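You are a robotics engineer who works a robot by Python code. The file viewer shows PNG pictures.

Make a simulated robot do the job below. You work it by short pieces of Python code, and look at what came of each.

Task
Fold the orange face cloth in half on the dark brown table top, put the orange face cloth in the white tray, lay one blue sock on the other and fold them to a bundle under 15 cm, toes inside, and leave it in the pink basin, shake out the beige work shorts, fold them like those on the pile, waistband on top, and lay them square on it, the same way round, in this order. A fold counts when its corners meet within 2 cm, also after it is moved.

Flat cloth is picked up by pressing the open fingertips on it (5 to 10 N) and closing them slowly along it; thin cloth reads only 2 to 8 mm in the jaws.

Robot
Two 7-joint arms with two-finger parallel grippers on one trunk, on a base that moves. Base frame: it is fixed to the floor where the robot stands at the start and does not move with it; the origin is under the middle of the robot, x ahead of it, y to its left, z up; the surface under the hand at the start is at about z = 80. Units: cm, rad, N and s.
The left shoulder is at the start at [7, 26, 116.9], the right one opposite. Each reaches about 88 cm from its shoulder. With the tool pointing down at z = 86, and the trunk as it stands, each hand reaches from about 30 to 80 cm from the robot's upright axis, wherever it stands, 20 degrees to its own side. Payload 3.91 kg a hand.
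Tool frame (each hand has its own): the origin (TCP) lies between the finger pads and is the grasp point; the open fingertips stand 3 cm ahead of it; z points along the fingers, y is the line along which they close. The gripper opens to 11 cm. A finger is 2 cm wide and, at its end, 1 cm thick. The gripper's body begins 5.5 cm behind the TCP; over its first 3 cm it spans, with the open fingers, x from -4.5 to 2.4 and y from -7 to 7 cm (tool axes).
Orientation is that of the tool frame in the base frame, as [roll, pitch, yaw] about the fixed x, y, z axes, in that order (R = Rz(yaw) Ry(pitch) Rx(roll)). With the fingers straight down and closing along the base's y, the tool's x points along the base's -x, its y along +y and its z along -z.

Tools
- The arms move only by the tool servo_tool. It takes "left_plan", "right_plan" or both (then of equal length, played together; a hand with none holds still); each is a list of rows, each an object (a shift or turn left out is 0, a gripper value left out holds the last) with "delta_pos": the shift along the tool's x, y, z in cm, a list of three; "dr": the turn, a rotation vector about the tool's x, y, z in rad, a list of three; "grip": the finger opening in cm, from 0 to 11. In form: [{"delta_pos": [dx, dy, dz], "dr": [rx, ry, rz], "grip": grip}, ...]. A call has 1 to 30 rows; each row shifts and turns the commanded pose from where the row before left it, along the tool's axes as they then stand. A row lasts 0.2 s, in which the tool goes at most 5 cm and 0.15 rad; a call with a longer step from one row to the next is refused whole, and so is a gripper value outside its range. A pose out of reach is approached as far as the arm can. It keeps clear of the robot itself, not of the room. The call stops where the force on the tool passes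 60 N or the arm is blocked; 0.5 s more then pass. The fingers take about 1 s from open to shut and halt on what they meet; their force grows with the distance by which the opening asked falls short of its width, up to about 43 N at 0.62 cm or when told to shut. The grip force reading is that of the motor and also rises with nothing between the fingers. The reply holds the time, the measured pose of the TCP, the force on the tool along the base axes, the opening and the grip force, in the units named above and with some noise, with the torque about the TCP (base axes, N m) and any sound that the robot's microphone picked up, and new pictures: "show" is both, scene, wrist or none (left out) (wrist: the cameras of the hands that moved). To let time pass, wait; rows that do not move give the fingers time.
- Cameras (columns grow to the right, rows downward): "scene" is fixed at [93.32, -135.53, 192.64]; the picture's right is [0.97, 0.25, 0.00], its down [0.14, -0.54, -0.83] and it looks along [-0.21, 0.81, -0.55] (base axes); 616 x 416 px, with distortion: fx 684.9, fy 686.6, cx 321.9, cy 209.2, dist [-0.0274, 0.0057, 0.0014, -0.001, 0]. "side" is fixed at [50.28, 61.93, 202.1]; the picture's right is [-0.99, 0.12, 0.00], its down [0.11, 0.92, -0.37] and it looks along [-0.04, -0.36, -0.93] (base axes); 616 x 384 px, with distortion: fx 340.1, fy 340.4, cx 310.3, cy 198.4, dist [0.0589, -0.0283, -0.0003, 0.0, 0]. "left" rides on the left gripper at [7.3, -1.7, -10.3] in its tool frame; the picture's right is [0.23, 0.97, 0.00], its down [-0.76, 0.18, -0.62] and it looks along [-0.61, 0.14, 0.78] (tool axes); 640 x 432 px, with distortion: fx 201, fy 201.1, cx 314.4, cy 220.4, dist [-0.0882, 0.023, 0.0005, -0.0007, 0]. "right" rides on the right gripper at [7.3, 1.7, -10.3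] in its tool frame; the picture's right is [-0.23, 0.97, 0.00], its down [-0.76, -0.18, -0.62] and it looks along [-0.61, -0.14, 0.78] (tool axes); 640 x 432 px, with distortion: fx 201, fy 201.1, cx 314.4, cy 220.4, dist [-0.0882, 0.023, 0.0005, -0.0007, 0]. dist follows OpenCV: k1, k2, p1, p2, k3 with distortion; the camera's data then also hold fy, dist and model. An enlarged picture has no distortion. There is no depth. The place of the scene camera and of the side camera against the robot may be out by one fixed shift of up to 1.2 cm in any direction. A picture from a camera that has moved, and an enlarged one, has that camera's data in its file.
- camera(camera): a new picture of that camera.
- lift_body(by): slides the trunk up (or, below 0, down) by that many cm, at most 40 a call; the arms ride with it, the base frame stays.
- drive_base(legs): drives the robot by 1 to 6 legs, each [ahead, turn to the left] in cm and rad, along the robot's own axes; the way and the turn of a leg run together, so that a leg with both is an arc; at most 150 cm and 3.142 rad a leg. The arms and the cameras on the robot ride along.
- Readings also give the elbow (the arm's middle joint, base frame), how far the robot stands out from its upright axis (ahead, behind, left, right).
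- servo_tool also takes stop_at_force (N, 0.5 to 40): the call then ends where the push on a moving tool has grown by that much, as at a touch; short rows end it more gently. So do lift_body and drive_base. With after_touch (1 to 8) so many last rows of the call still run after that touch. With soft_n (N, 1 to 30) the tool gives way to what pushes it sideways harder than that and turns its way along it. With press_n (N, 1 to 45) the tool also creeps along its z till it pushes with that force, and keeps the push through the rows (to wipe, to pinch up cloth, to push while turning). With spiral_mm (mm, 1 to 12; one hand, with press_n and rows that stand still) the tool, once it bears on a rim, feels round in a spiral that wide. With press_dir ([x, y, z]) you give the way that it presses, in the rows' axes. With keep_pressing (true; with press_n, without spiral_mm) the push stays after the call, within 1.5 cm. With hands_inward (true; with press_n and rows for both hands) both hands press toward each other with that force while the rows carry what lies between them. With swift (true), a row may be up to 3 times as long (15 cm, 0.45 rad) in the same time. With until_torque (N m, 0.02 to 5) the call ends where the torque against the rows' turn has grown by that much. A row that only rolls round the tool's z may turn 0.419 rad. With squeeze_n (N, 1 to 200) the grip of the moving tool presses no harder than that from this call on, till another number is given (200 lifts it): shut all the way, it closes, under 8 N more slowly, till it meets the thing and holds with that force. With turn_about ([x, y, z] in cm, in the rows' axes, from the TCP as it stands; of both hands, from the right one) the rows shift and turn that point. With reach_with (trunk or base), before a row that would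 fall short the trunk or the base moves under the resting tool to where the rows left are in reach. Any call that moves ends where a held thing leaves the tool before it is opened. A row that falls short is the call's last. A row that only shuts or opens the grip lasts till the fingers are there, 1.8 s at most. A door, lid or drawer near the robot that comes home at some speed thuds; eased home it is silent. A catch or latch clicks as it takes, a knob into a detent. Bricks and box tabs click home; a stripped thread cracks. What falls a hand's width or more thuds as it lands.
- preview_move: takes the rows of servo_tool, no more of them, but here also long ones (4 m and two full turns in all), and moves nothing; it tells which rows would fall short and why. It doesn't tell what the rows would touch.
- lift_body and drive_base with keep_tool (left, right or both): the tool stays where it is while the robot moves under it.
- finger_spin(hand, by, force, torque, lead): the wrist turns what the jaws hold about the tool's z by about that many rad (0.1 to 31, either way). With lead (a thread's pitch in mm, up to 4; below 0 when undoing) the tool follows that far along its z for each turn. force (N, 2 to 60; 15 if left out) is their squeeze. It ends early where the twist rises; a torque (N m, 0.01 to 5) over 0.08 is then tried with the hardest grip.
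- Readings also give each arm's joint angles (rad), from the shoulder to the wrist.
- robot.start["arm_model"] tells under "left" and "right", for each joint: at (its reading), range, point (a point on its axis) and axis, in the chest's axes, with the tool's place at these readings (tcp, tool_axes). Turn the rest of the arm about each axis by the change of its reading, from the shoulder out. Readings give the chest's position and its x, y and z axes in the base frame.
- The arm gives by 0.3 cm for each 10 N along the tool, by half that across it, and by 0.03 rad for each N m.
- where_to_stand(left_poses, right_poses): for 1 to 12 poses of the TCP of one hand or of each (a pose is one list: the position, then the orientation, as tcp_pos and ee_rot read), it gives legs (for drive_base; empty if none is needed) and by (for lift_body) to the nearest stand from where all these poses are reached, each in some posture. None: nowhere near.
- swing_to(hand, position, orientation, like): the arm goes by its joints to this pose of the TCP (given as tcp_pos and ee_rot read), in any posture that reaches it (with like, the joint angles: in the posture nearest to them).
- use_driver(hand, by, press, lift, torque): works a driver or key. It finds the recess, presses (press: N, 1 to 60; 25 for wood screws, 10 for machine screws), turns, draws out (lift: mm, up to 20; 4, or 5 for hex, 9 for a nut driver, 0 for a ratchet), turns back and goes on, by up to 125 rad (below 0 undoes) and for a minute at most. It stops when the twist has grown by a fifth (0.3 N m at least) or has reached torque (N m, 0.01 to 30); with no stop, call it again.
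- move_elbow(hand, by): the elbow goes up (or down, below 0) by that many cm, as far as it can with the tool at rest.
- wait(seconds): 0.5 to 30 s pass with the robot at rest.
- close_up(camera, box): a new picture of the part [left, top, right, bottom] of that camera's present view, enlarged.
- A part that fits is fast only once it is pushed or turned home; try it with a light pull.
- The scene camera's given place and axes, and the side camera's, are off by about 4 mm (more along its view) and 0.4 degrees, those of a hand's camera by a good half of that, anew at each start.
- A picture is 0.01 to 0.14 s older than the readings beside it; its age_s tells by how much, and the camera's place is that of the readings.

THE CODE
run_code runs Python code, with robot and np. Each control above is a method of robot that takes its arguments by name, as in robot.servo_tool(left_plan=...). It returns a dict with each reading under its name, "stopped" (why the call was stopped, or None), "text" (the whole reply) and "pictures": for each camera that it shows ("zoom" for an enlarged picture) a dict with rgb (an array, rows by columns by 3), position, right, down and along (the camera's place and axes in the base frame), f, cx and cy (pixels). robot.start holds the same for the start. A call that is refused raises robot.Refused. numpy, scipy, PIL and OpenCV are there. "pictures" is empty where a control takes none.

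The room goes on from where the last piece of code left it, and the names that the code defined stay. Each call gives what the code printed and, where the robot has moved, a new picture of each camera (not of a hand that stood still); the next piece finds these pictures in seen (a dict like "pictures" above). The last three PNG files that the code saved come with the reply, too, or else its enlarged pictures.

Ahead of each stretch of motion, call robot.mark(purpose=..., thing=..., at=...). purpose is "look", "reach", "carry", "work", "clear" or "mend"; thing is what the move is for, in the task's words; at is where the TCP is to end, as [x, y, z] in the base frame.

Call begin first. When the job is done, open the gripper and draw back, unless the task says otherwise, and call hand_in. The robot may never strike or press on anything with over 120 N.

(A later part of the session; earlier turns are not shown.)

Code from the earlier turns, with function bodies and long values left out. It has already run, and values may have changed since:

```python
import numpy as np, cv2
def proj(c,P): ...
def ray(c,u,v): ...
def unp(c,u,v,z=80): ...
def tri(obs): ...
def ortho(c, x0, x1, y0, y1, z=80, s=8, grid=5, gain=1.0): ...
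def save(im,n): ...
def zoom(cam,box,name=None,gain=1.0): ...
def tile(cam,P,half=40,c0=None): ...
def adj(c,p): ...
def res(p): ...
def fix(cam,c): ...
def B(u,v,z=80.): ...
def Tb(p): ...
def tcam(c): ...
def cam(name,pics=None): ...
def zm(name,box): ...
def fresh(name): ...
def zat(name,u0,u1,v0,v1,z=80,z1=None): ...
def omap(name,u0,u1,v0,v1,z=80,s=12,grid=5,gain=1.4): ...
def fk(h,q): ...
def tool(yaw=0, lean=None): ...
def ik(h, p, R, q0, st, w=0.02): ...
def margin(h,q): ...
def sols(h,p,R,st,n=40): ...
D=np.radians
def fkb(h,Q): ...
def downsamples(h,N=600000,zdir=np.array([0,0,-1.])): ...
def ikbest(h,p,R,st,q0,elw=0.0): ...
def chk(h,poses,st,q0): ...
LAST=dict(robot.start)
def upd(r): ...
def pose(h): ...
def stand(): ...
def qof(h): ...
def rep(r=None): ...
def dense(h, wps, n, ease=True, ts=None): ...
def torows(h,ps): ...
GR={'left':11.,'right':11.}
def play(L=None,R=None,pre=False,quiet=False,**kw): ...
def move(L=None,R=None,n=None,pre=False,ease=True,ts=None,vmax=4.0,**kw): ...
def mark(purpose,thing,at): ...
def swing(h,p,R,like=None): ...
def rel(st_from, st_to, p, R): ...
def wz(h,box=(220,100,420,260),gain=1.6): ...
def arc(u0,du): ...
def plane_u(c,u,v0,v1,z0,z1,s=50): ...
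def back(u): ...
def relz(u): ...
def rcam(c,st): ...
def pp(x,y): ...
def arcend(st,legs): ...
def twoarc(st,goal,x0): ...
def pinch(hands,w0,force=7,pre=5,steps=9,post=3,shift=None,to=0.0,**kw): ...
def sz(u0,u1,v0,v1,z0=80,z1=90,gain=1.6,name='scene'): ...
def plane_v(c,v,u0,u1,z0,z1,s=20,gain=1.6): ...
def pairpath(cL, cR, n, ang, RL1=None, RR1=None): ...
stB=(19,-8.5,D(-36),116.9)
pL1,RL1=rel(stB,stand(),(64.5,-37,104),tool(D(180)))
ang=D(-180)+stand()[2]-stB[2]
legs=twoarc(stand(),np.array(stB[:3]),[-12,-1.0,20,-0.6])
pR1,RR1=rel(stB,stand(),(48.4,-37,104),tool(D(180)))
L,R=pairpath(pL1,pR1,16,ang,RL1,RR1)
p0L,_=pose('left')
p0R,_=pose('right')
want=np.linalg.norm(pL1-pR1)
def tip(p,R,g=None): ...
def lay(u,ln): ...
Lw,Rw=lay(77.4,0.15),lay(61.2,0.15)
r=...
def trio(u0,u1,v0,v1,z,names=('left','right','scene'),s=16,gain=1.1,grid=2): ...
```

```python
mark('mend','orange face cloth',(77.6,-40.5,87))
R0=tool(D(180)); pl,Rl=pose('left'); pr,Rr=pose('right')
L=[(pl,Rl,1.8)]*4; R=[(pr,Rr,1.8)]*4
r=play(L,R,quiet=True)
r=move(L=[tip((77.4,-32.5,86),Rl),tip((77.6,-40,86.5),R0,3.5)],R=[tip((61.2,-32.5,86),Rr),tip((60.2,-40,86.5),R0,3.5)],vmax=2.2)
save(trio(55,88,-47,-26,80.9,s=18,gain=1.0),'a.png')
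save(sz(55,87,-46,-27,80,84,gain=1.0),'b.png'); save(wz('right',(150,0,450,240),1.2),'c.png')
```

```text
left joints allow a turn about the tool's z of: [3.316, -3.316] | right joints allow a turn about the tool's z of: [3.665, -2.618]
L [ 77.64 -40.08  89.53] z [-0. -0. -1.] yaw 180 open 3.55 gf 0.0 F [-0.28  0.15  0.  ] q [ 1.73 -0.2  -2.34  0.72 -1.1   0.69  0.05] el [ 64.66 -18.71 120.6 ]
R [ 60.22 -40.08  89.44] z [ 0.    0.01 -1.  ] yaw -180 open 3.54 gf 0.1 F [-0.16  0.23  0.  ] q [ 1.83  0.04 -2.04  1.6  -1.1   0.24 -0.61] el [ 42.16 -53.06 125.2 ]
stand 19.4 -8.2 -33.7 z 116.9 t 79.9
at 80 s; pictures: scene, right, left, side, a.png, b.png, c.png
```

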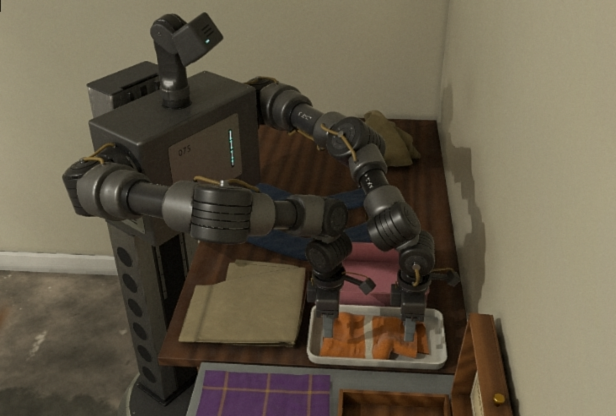

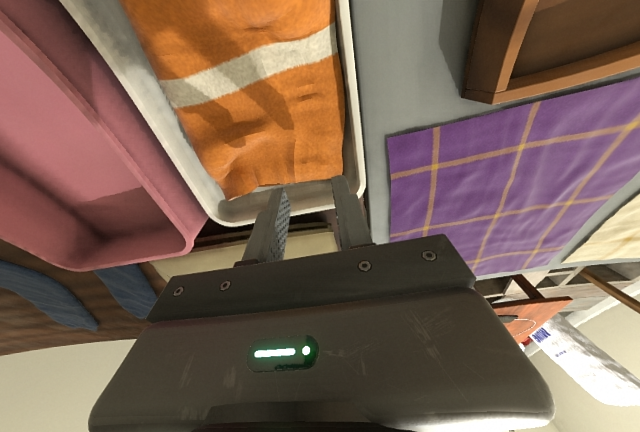

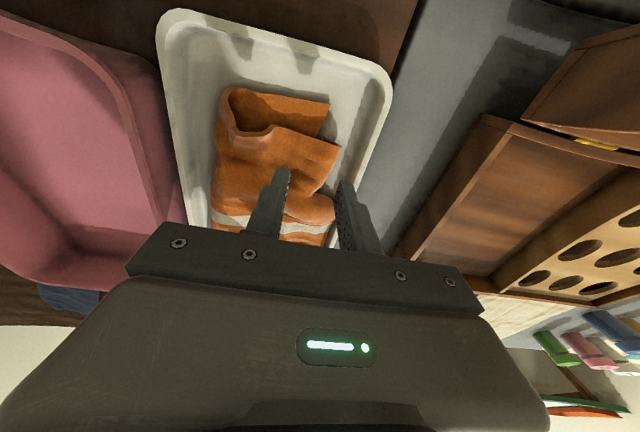

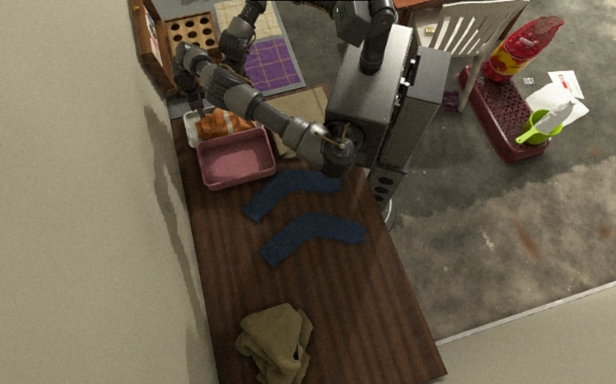

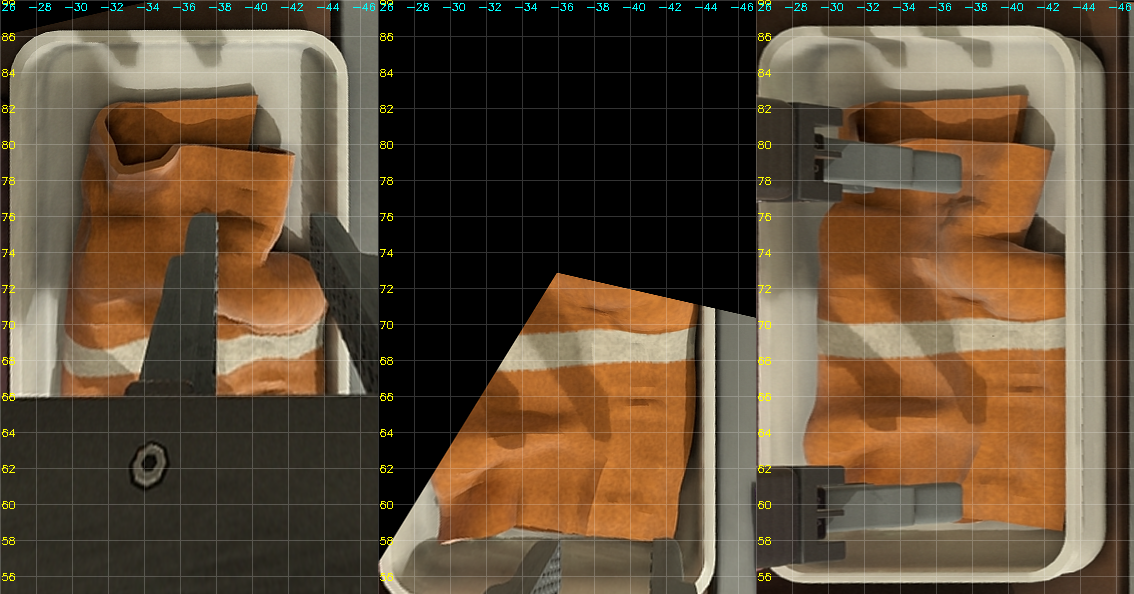

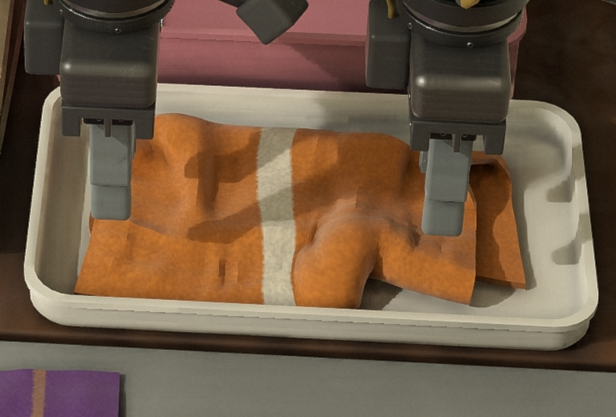

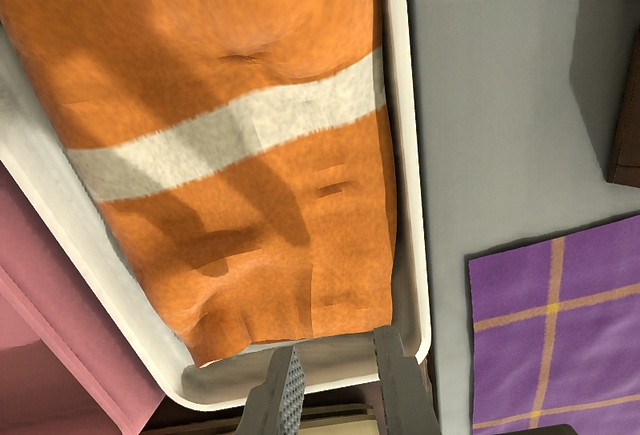

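```python
def pinch(hands,w0,force=7,pre=4,step=0.5,post=3,shift=None,**kw):
    a={}; ws=list(np.arange(w0-step,1.15,-step))+[0.0]; steps=len(ws)
    for h in hands:
        p,R=pose(h); s=np.zeros(3) if shift is None else R.T@np.array(shift[h],float)
        rows=[{'delta_pos':[0,0,0]} for _ in range(pre)]
        for k in range(steps): rows.append({'delta_pos':[float(x) for x in (s/(steps-1) if k else 0*s)],'grip':float(ws[k])})
        rows+=[{'delta_pos':[0,0,0]} for _ in range(post)]
        a[h+'_plan']=rows; GR[h]=0.0
    r=upd(robot.servo_tool(**a,press_n=force,**kw)); rep(r); return r
mark('mend','orange face cloth',(77.7,-39.6,84))
Rl=tool(D(180),(0,0.07)); Rr=tool(D(180),(0,0.04))
kw=dict(L=[tip((77.7,-39.55,81.7),Rl)],R=[tip((60.2,-40.25,81.5),Rr)],vmax=1.5)
r=move(**kw,pre=True)
if 'every row' in r['text']:
    move(**kw,quiet=True)
    r=pinch(['left','right'],3.5,shift={'left':(0,-0.5,0),'right':(0,0.5,0)},post=4)
    save(sz(55,87,-46,-27,80,84,gain=1.0),'c.png'); save(wz('left',(220,60,420,220),1.2),'a.png'); save(wz('right',(200,80,420,240),1.2),'b.png')
```

```text
every row is in reach
{'left_plan': (np.float64(1.21), np.float64(0.018), 6), 'right_plan': (np.float64(1.24), np.float64(0.009), 6)}
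left hand out of reach, approached as far as the arm can: row 6 (row 6: joint 3 at its end (1 is at the shoulder); short by 0.0 cm and 0.0 rad) | left joints allow a turn about the tool's z of: [0.0, 0.0] | right joints allow a turn about the tool's z of: [3.84, -2.618]
L [ 77.64 -39.68  84.09] z [ 0.    0.07 -1.  ] yaw -180 open 2.39 gf 1.2 F [ 0.08 -0.12  6.4 ] q [ 1.59 -0.31 -2.57  0.51 -1.04  0.84  0.05] el [ 61.89 -21.04 114.9 ]
R [ 60.16 -40.12  83.94] z [ 0.    0.04 -1.  ] yaw 180 open 2.5 gf 0.1 F [-0.32 -1.16  6.8 ] q [ 1.72  0.04 -2.08  1.54 -1.05  0.18 -0.65] el [ 42.69 -53.47 120.9 ]
stand 19.4 -8.2 -33.7 z 116.9 t 83.9
at 84 s; pictures: scene, right, left, side, c.png, a.png, b.png
```

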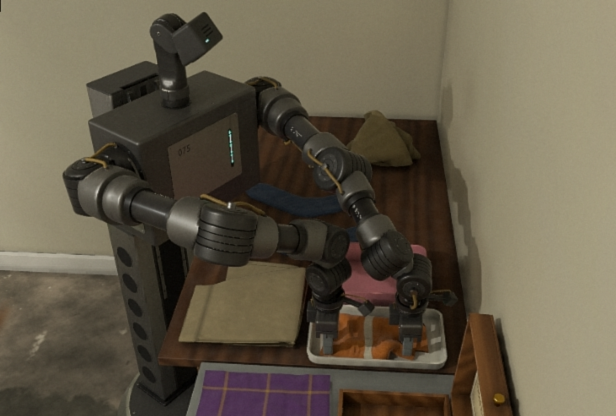

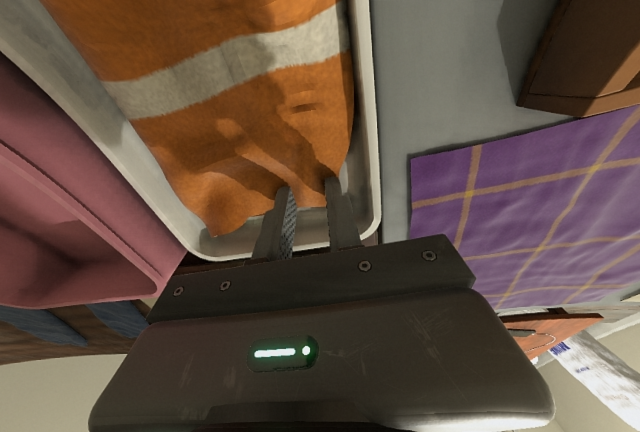

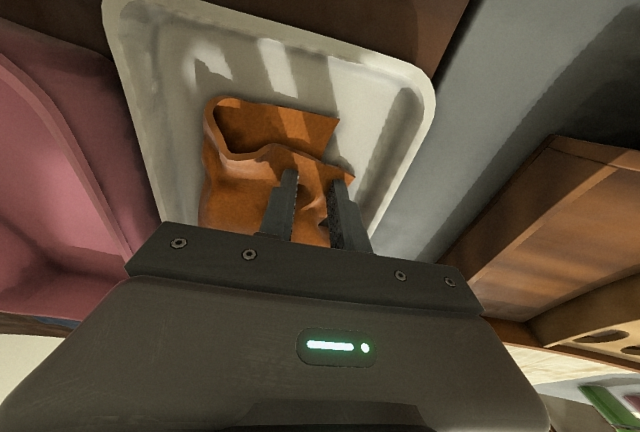

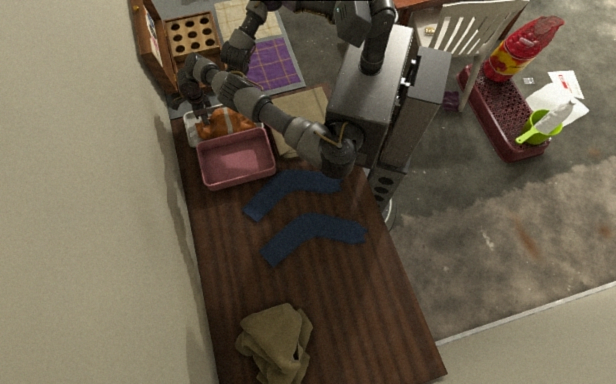

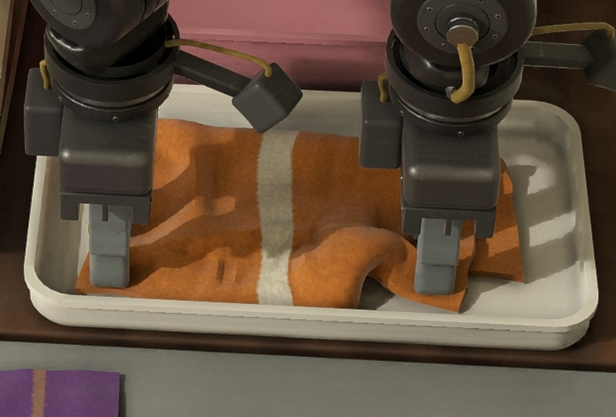

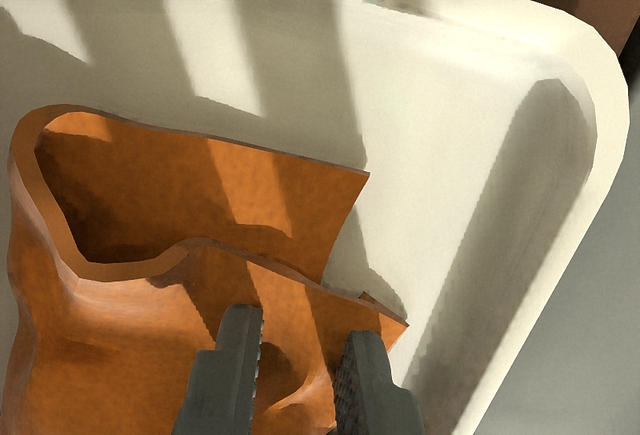

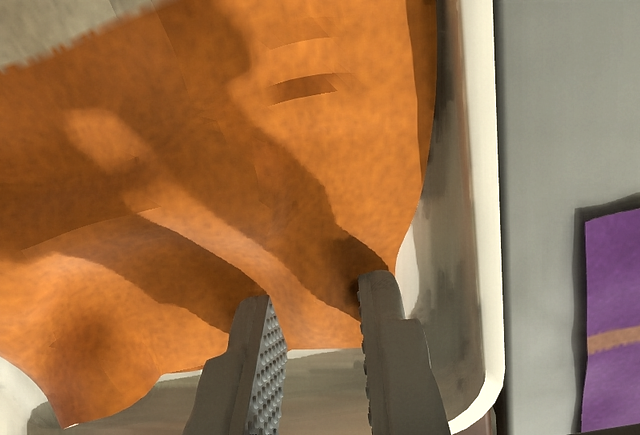

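```python
a={}
for h,s in (('left',0.7),('right',0.4)):
    p,R=pose(h); d=[float(x) for x in R.T@np.array([0,s/3,0])]
    a[h+'_plan']=[{'delta_pos':d,'grip':1.9},{'delta_pos':d,'grip':1.35},{'delta_pos':d,'grip':0.0}]+[{'delta_pos':[0,0,0]}]*4; GR[h]=0.
r=upd(robot.servo_tool(**a,press_n=7)); rep(r)
save(sz(55,87,-46,-27,80,84,gain=1.0),'c.png'); save(wz('left',(220,60,420,220),1.2),'a.png'); save(wz('right',(200,80,420,240),1.2),'b.png')
```

```text
left_mean force: [-0.91, -1.88, 7.35] | right_mean force: [0.8, 0.02, 8.25] | left joints allow a turn about the tool's z of: [3.142, -3.142] | right joints allow a turn about the tool's z of: [3.665, -2.618]
L [ 77.52 -39.07  84.15] z [-0.    0.06 -1.  ] yaw -180 open 0.75 gf 11.1 F [-1.23 -1.7   7.4 ] q [ 1.61 -0.28 -2.48  0.56 -1.08  0.77  0.02] el [ 62.84 -20.31 115.7 ]
R [ 60.17 -39.72  84.13] z [-0.    0.04 -1.  ] yaw 180 open 0.68 gf 8.0 F [0.58 0.4  7.5 ] q [ 1.72  0.03 -2.07  1.54 -1.05  0.19 -0.65] el [ 42.85 -53.19 121.  ]
stand 19.4 -8.2 -33.7 z 116.9 t 85.5
at 86 s; pictures: scene, right, left, side, c.png, a.png, b.png
```

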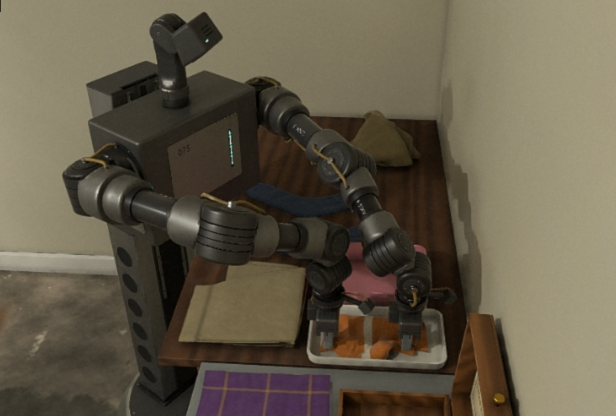

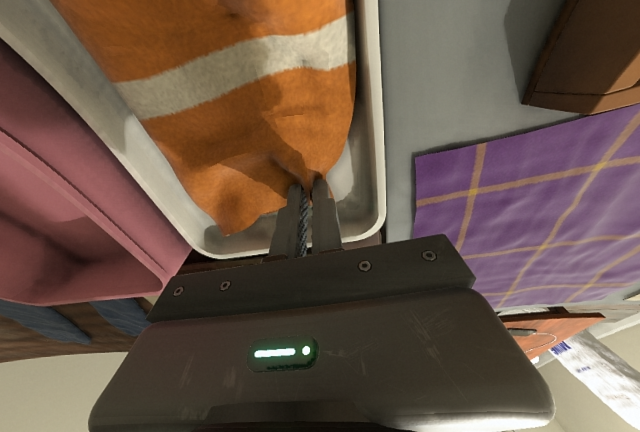

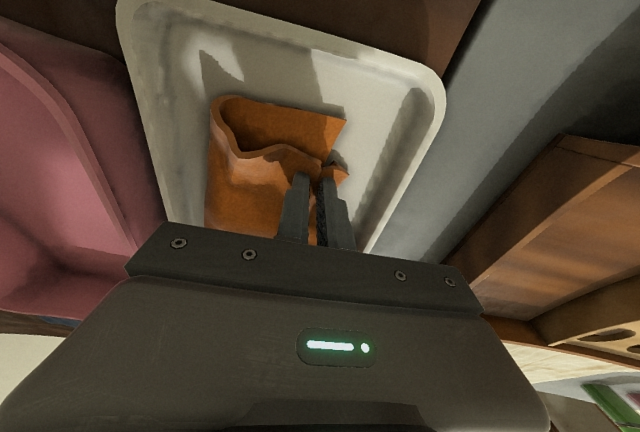

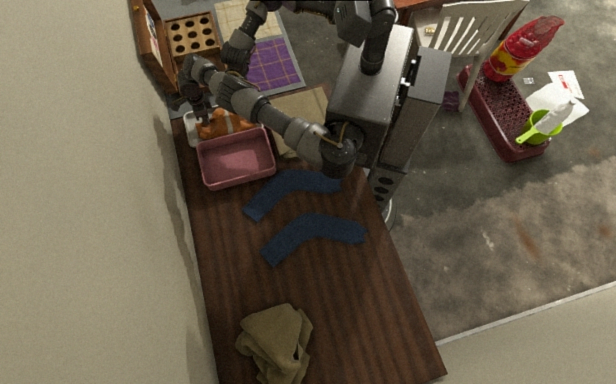

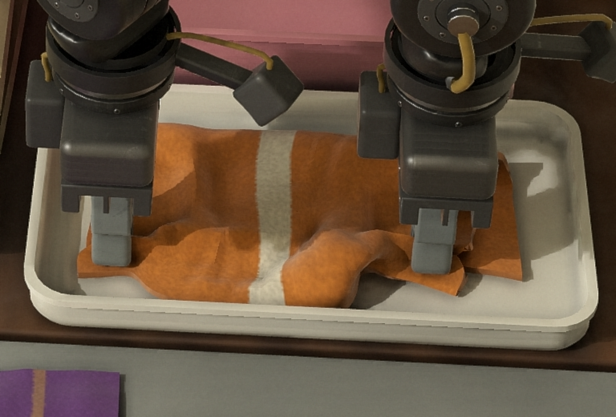

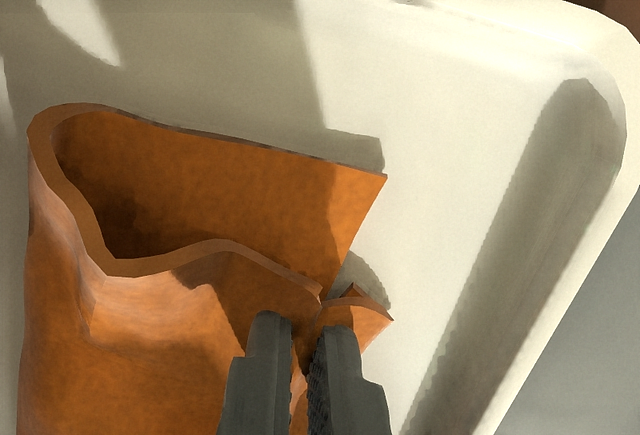

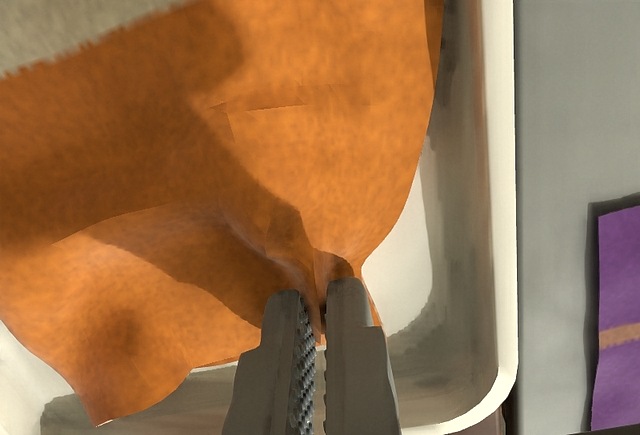

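```python
mark('mend','orange face cloth',(80.5,-35,91))
Rl=tool(D(180),(0.2,0)); Rr=tool(D(180),(0.0,0))
pl,Rl0=pose('left'); pr,Rr0=pose('right')
r=move(L=[(pl+[0,0,0.4],Rl0,None),tip((78.6,-37.5,85),tool(D(180),(0.1,0))),tip((80.7,-35,88),Rl)],R=[(pr+[0,0,0.4],Rr0,None),tip((60.1,-37.8,85),Rr),tip((60.1,-35,88),Rr)],n=13,ts=[4,8,12],ease=False)
save(trio(55,88,-47,-26,80.7,s=18,gain=1.0),'a.png')
save(sz(55,87,-46,-27,80,88,gain=1.0),'b.png'); save(wz('right',(150,0,450,240),1.2),'c.png')
```

```text
left joints allow a turn about the tool's z of: [3.316, -2.967] | right joints allow a turn about the tool's z of: [3.491, -2.793]
L [ 80.17 -34.93  90.63] z [ 0.2   0.01 -0.98] yaw 180 open 0.6 gf 4.6 F [-0.31 -0.55  0.  ] q [ 1.81  0.   -2.18  1.12 -1.15  0.28  0.16] el [ 69.28 -13.07 124.1 ]
R [ 60.1  -35.1   90.65] z [ 0.  0. -1.] yaw 180 open 0.59 gf 5.3 F [ 0.02  0.1  -0.3 ] q [ 1.83 -0.04 -1.96  1.62 -1.15  0.24 -0.5 ] el [ 43.6  -50.28 125.6 ]
stand 19.4 -8.2 -33.7 z 116.9 t 88.6
at 89 s; pictures: scene, right, left, side, a.png, b.png, c.png
```

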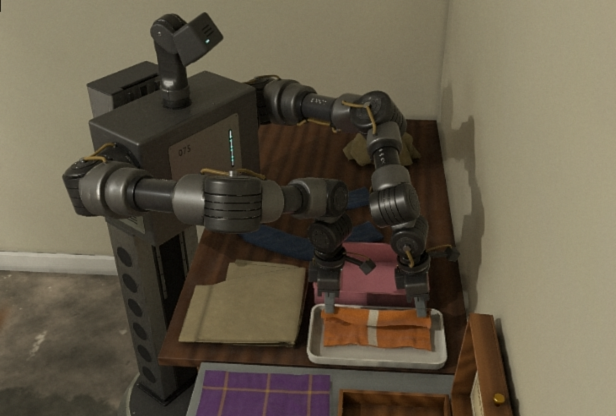

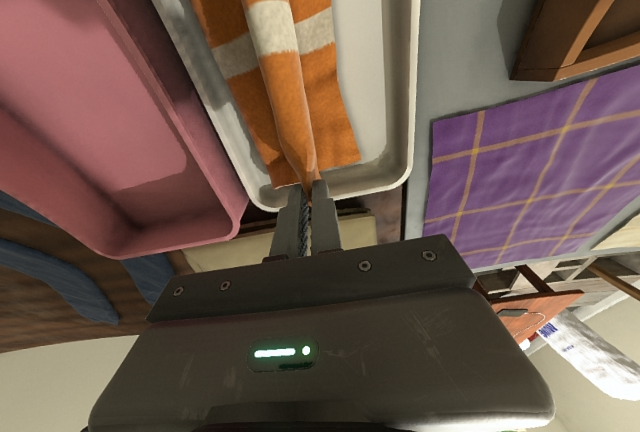

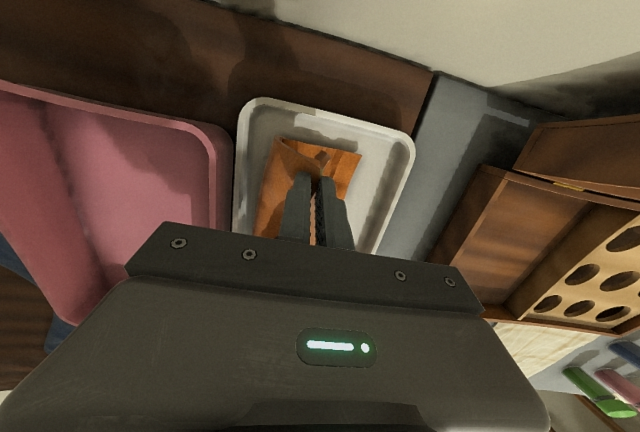

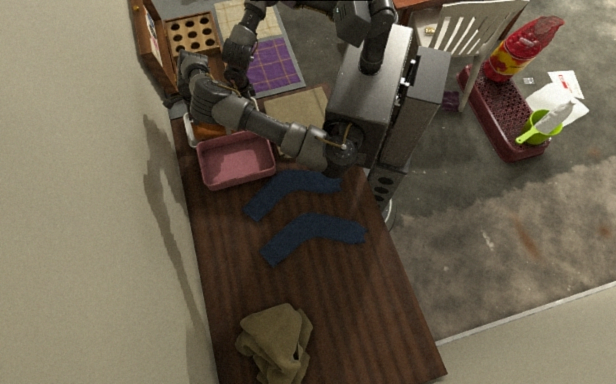

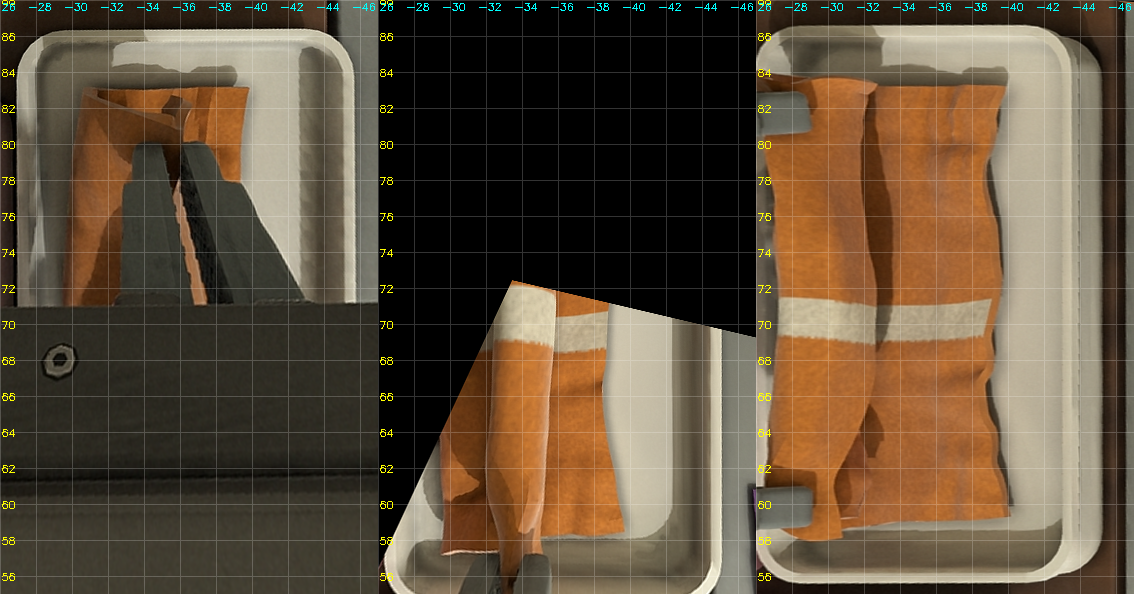

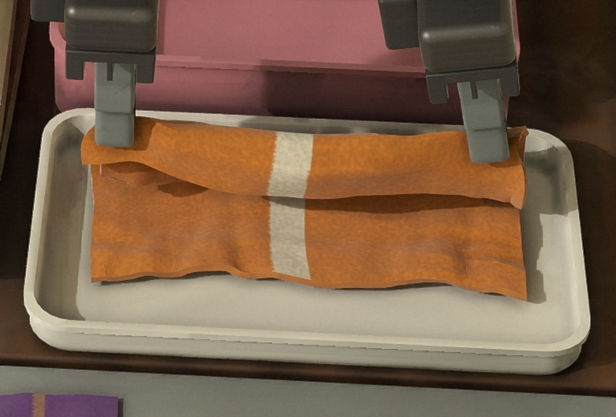

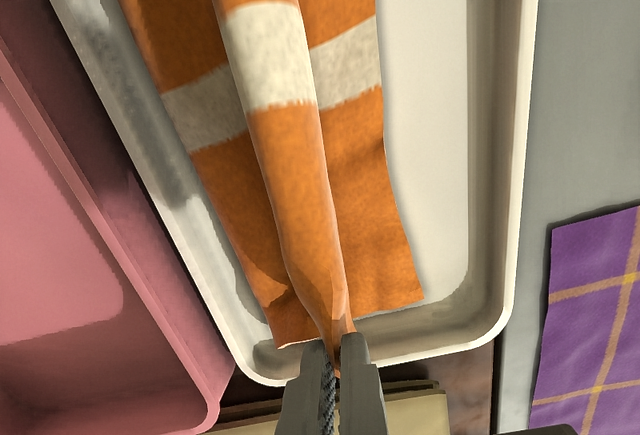

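```python
mark('mend','orange face cloth',(80.5,-31,92))
def lay2(u,ln):
    return [tip((u,v,80.5+h),tool(D(180),(ln,-b)),None) for v,h,b in [(-36,14,0.1),(-39.5,21.5,0.25),(-42.8,22,0.3),(-42.8,20.2,0.3),(-39,17.2,0.22),(-34.5,12.8,0.1),(-31,9,0)]]
kw=dict(L=lay2(80.7,0.2),R=lay2(60.1,0.05),n=26,ts=[4,9,12,15,18.5,22,25.5],ease=False)
r=move(**kw,pre=True)
if 'every row' in r['text']:
    r=move(**kw)
    save(trio(55,88,-47,-26,80.7,s=18,gain=1.0),'a.png')
    save(sz(55,87,-46,-27,80,90,gain=1.0),'b.png')
```

```text
every row is in reach
{'left_plan': (np.float64(1.91), np.float64(0.034), 26), 'right_plan': (np.float64(1.91), np.float64(0.034), 26)}
left joints allow a turn about the tool's z of: [3.316, -2.793] | right joints allow a turn about the tool's z of: [3.316, -2.793]
L [ 80.17 -31.06  92.4 ] z [ 0.2  -0.   -0.98] yaw -180 open 0.42 gf 43.0 F [-0.27 -0.36  0.1 ] q [ 1.86  0.13 -2.13  1.34 -1.17  0.19  0.23] el [ 71.62  -8.72 126.2 ]
R [ 60.   -30.96  92.42] z [ 0.05 -0.   -1.  ] yaw 180 open 0.59 gf 5.1 F [ 0.04  0.2  -0.5 ] q [ 1.93 -0.12 -2.    1.7  -1.05  0.24 -0.34] el [ 44.18 -47.13 128.8 ]
stand 19.4 -8.2 -33.7 z 117.0 t 94.4
at 95 s; pictures: scene, right, left, side, a.png, b.png
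```

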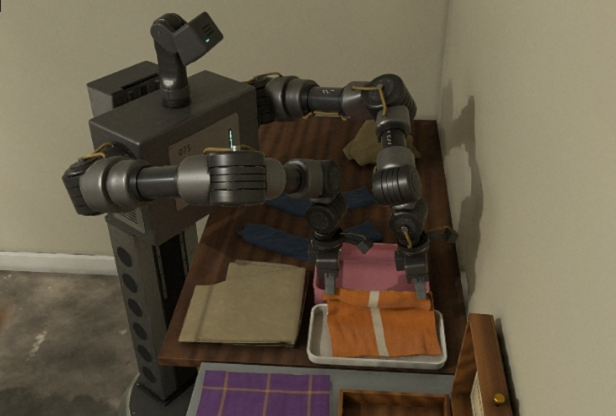

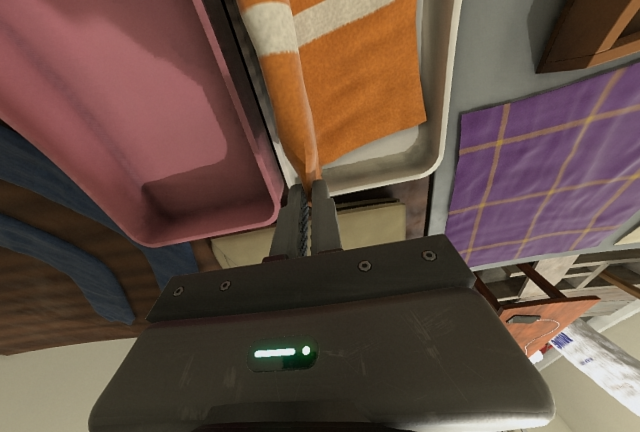

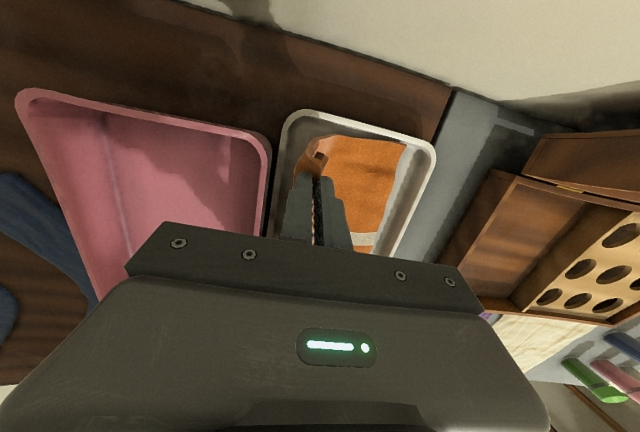

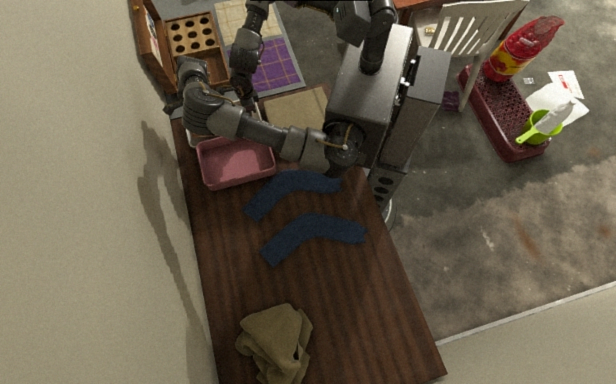

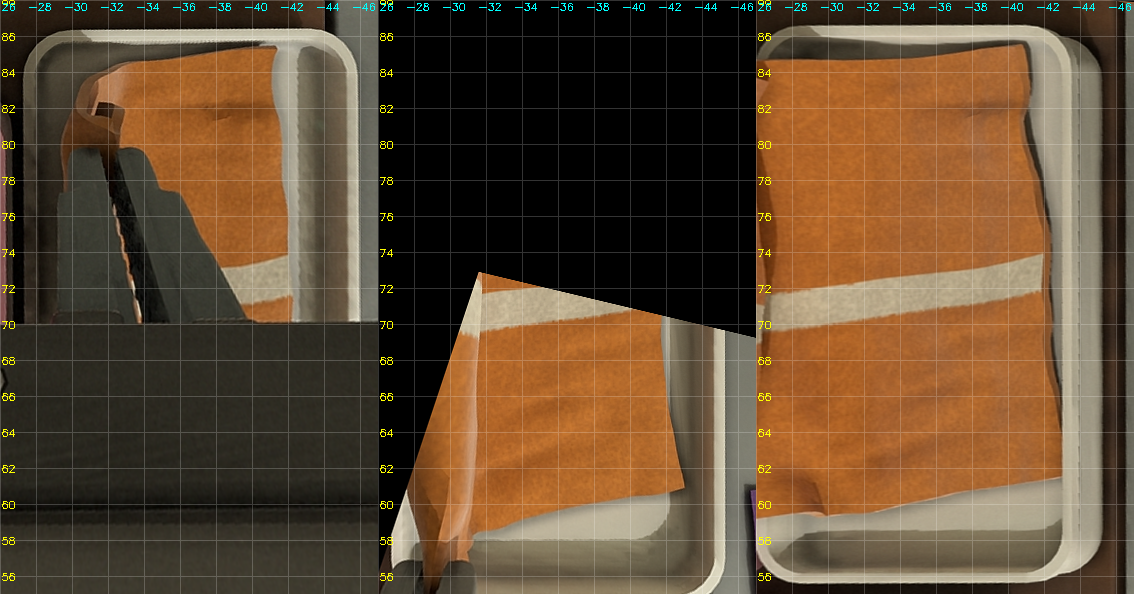

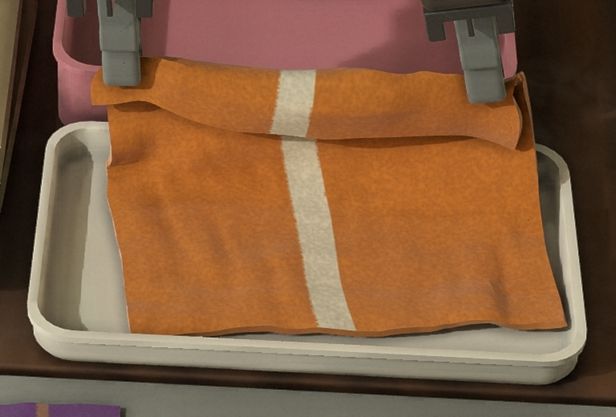

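```python
mark('mend','orange face cloth',(82.2,-37.5,84.5))
kw=dict(L=[tip((81.6,-31.5,87.6),tool(D(180),(0.25,0))),tip((82.4,-34.5,85.0),tool(D(180),(0.28,0))),tip((82.9,-37.4,82.2),tool(D(180),(0.28,0)))],
        R=[tip((61.0,-33,87.4),tool(D(180),(0.05,0))),tip((62.0,-36.2,84.8),tool(D(180))),tip((62.6,-39.2,82.0),tool(D(180)))],n=12)
r=move(**kw,pre=True)
if 'every row' in r['text']:
    r=move(**kw)
    save(trio(55,88,-47,-26,80.9,s=18,gain=1.0),'a.png')
    save(sz(55,87,-46,-27,80,86,gain=1.0),'b.png'); save(wz('left',(220,60,440,230),1.2),'c.png')
```

```text
every row is in reach
{'left_plan': (np.float64(1.1), np.float64(0.022), 12), 'right_plan': (np.float64(1.15), np.float64(0.013), 12)}
left joints allow a turn about the tool's z of: [3.316, -3.316] | right joints allow a turn about the tool's z of: [2.269, -2.618]
L [ 81.92 -37.41  85.12] z [ 0.28 -0.   -0.96] yaw 180 open 0.42 gf 43.6 F [-0.23 -0.16  0.6 ] q [ 1.67 -0.09 -2.24  0.91 -1.09  0.2   0.1 ] el [ 67.59 -16.11 118.9 ]
R [ 62.56 -39.2   84.98] z [ 0.  0. -1.] yaw -180 open 0.59 gf 4.7 F [0.09 0.49 0.2 ] q [ 1.78 -0.06 -2.17  1.46 -0.98  0.27 -0.63] el [ 44.34 -50.11 123.  ]
stand 19.4 -8.2 -33.7 z 117.0 t 97.7
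at 98 s; pictures: scene, right, left, side, a.png, b.png, c.png
```

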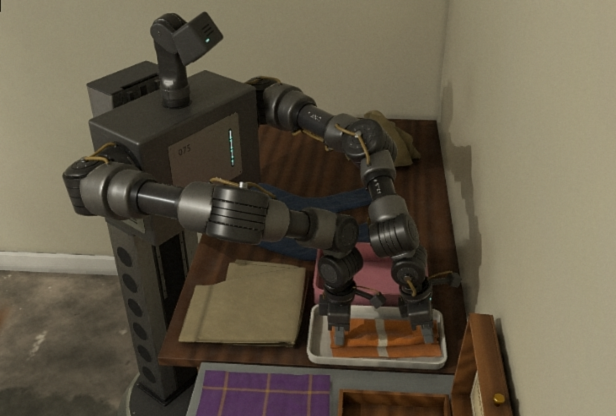

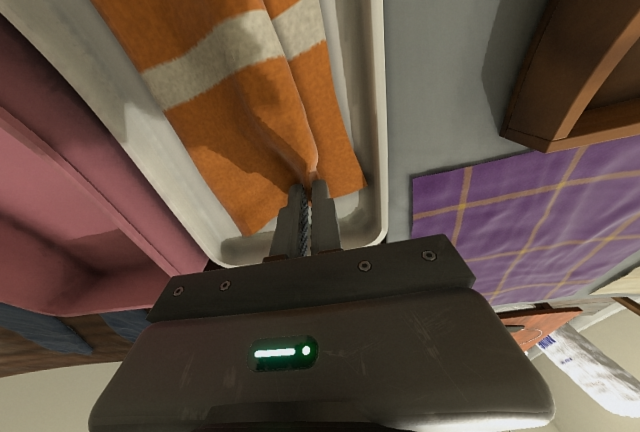

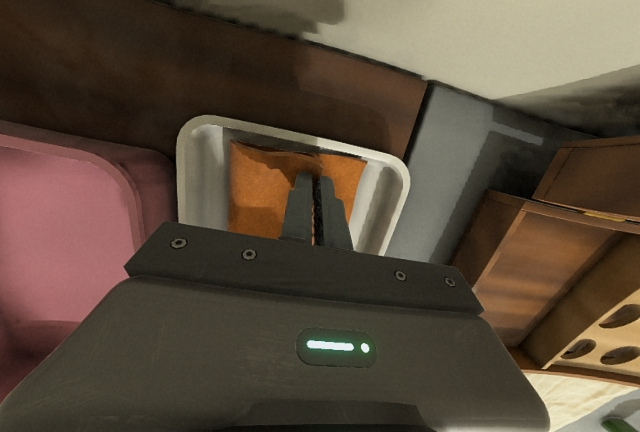

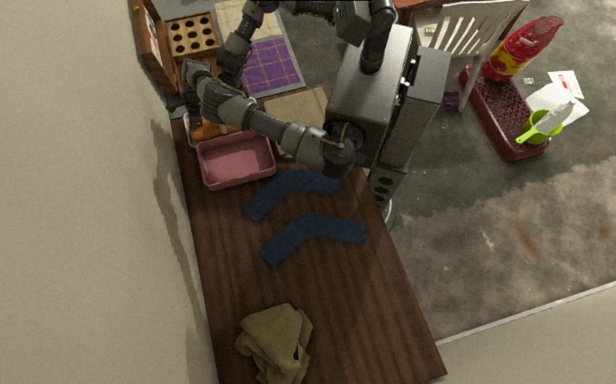

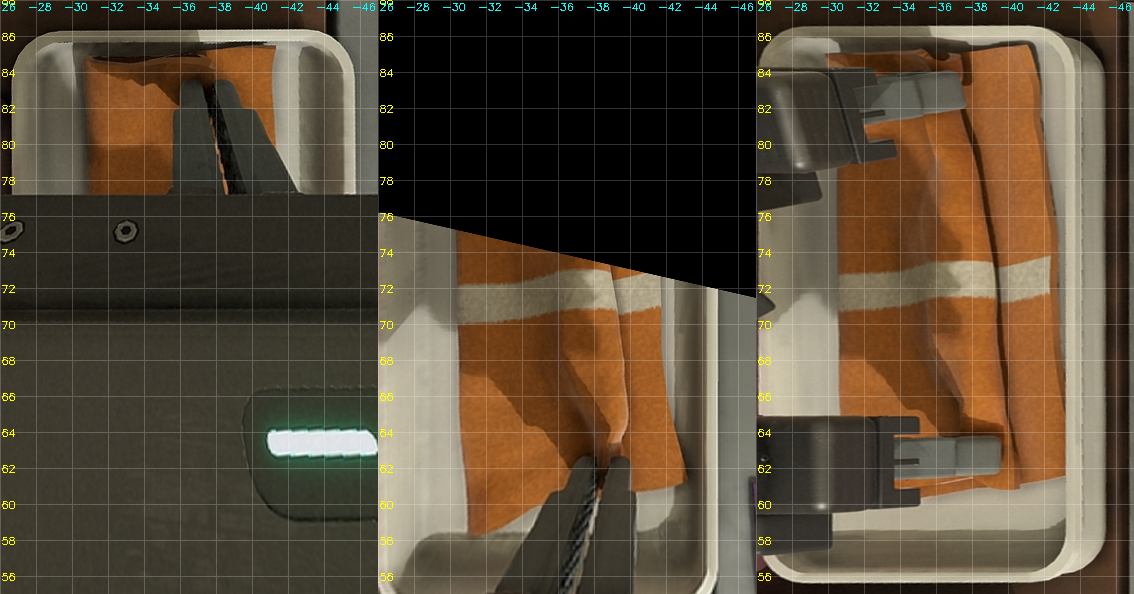

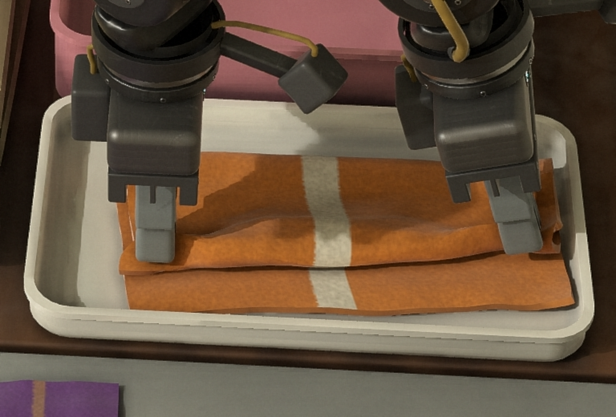

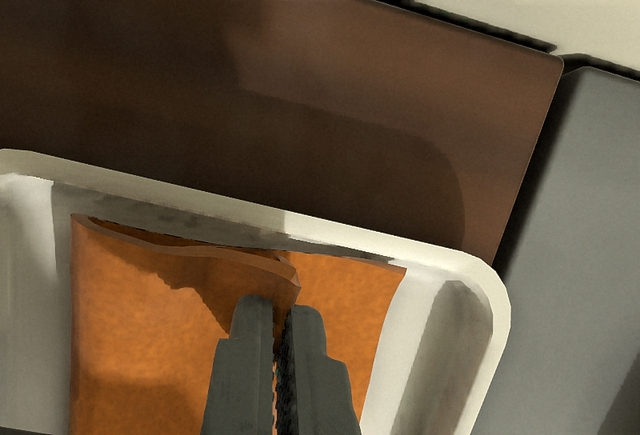

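```python
save(sz(80,87,-42,-34,80.5,84,gain=1.5),'a.png'); save(wz('left',(275,135,375,200),2.2),'b.png'); save(sz(57,66,-44,-34,80.5,84,gain=1.5),'c.png')
```

```text
at 98 s; pictures: a.png, b.png, c.png
```

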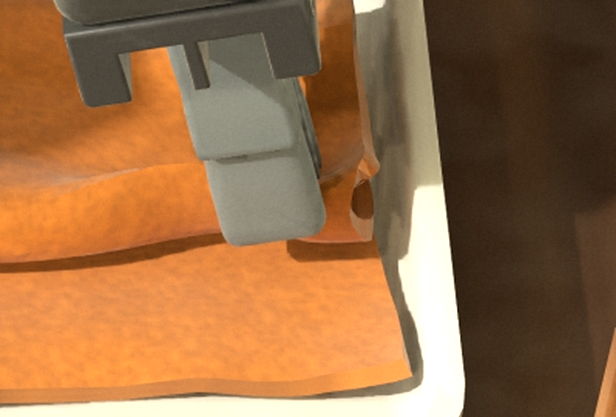

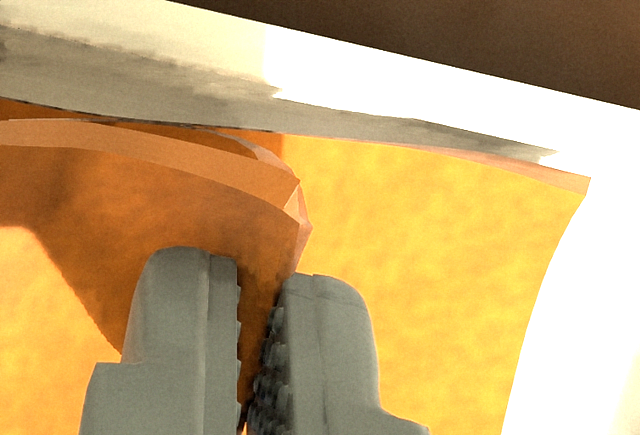

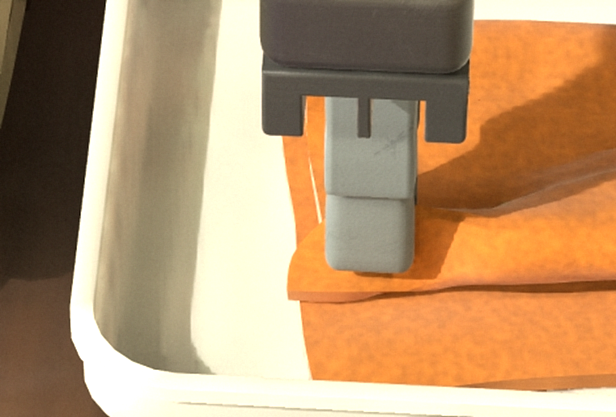

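```python
mark('mend','orange face cloth',(82.0,-35.8,85))
kw=dict(L=[tip((82.7,-37.3,85.3),tool(D(180),(0.27,-0.2))),tip((82.7,-38.6,85.6),tool(D(180),(0.27,-0.45))),tip((82.7,-38.2,83.8),tool(D(180),(0.27,-0.45))),tip((82.7,-36.8,83.0),tool(D(180),(0.27,-0.25))),tip((82.7,-35.8,82.2),tool(D(180),(0.27,-0.05)))],n=17,ts=[4,7,10,13,16],ease=False)
r=move(**kw,pre=True)
if 'every row' in r['text']:
    r=move(**kw)
    save(trio(55,88,-47,-26,80.9,s=18,gain=1.0),'a.png')
    save(sz(78,87,-43,-30,80.5,84,gain=1.3),'b.png'); save(wz('left',(230,115,390,220),1.8),'c.png')
```

```text
every row is in reach
{'left_plan': (np.float64(1.1), np.float64(0.078), 17)}
left joints allow a turn about the tool's z of: [3.316, -3.142]
L [ 81.96 -35.62  85.03] z [ 0.27 -0.05 -0.96] yaw 180 open 0.4 gf 43.0 F [-0.42 -0.63  0.4 ] q [ 1.68  0.02 -2.16  1.07 -1.08  0.09  0.13] el [ 70.14 -12.82 119.4 ]
R [ 62.57 -39.19  84.98] z [ 0.  0. -1.] yaw -180 open 0.59 gf 5.0 F [0.23 0.67 0.1 ] q [ 1.78 -0.06 -2.17  1.46 -0.98  0.27 -0.62] el [ 44.36 -50.02 123.1 ]
stand 19.4 -8.2 -33.7 z 117.0 t 101.6
at 102 s; pictures: scene, left, side, a.png, b.png, c.png
```

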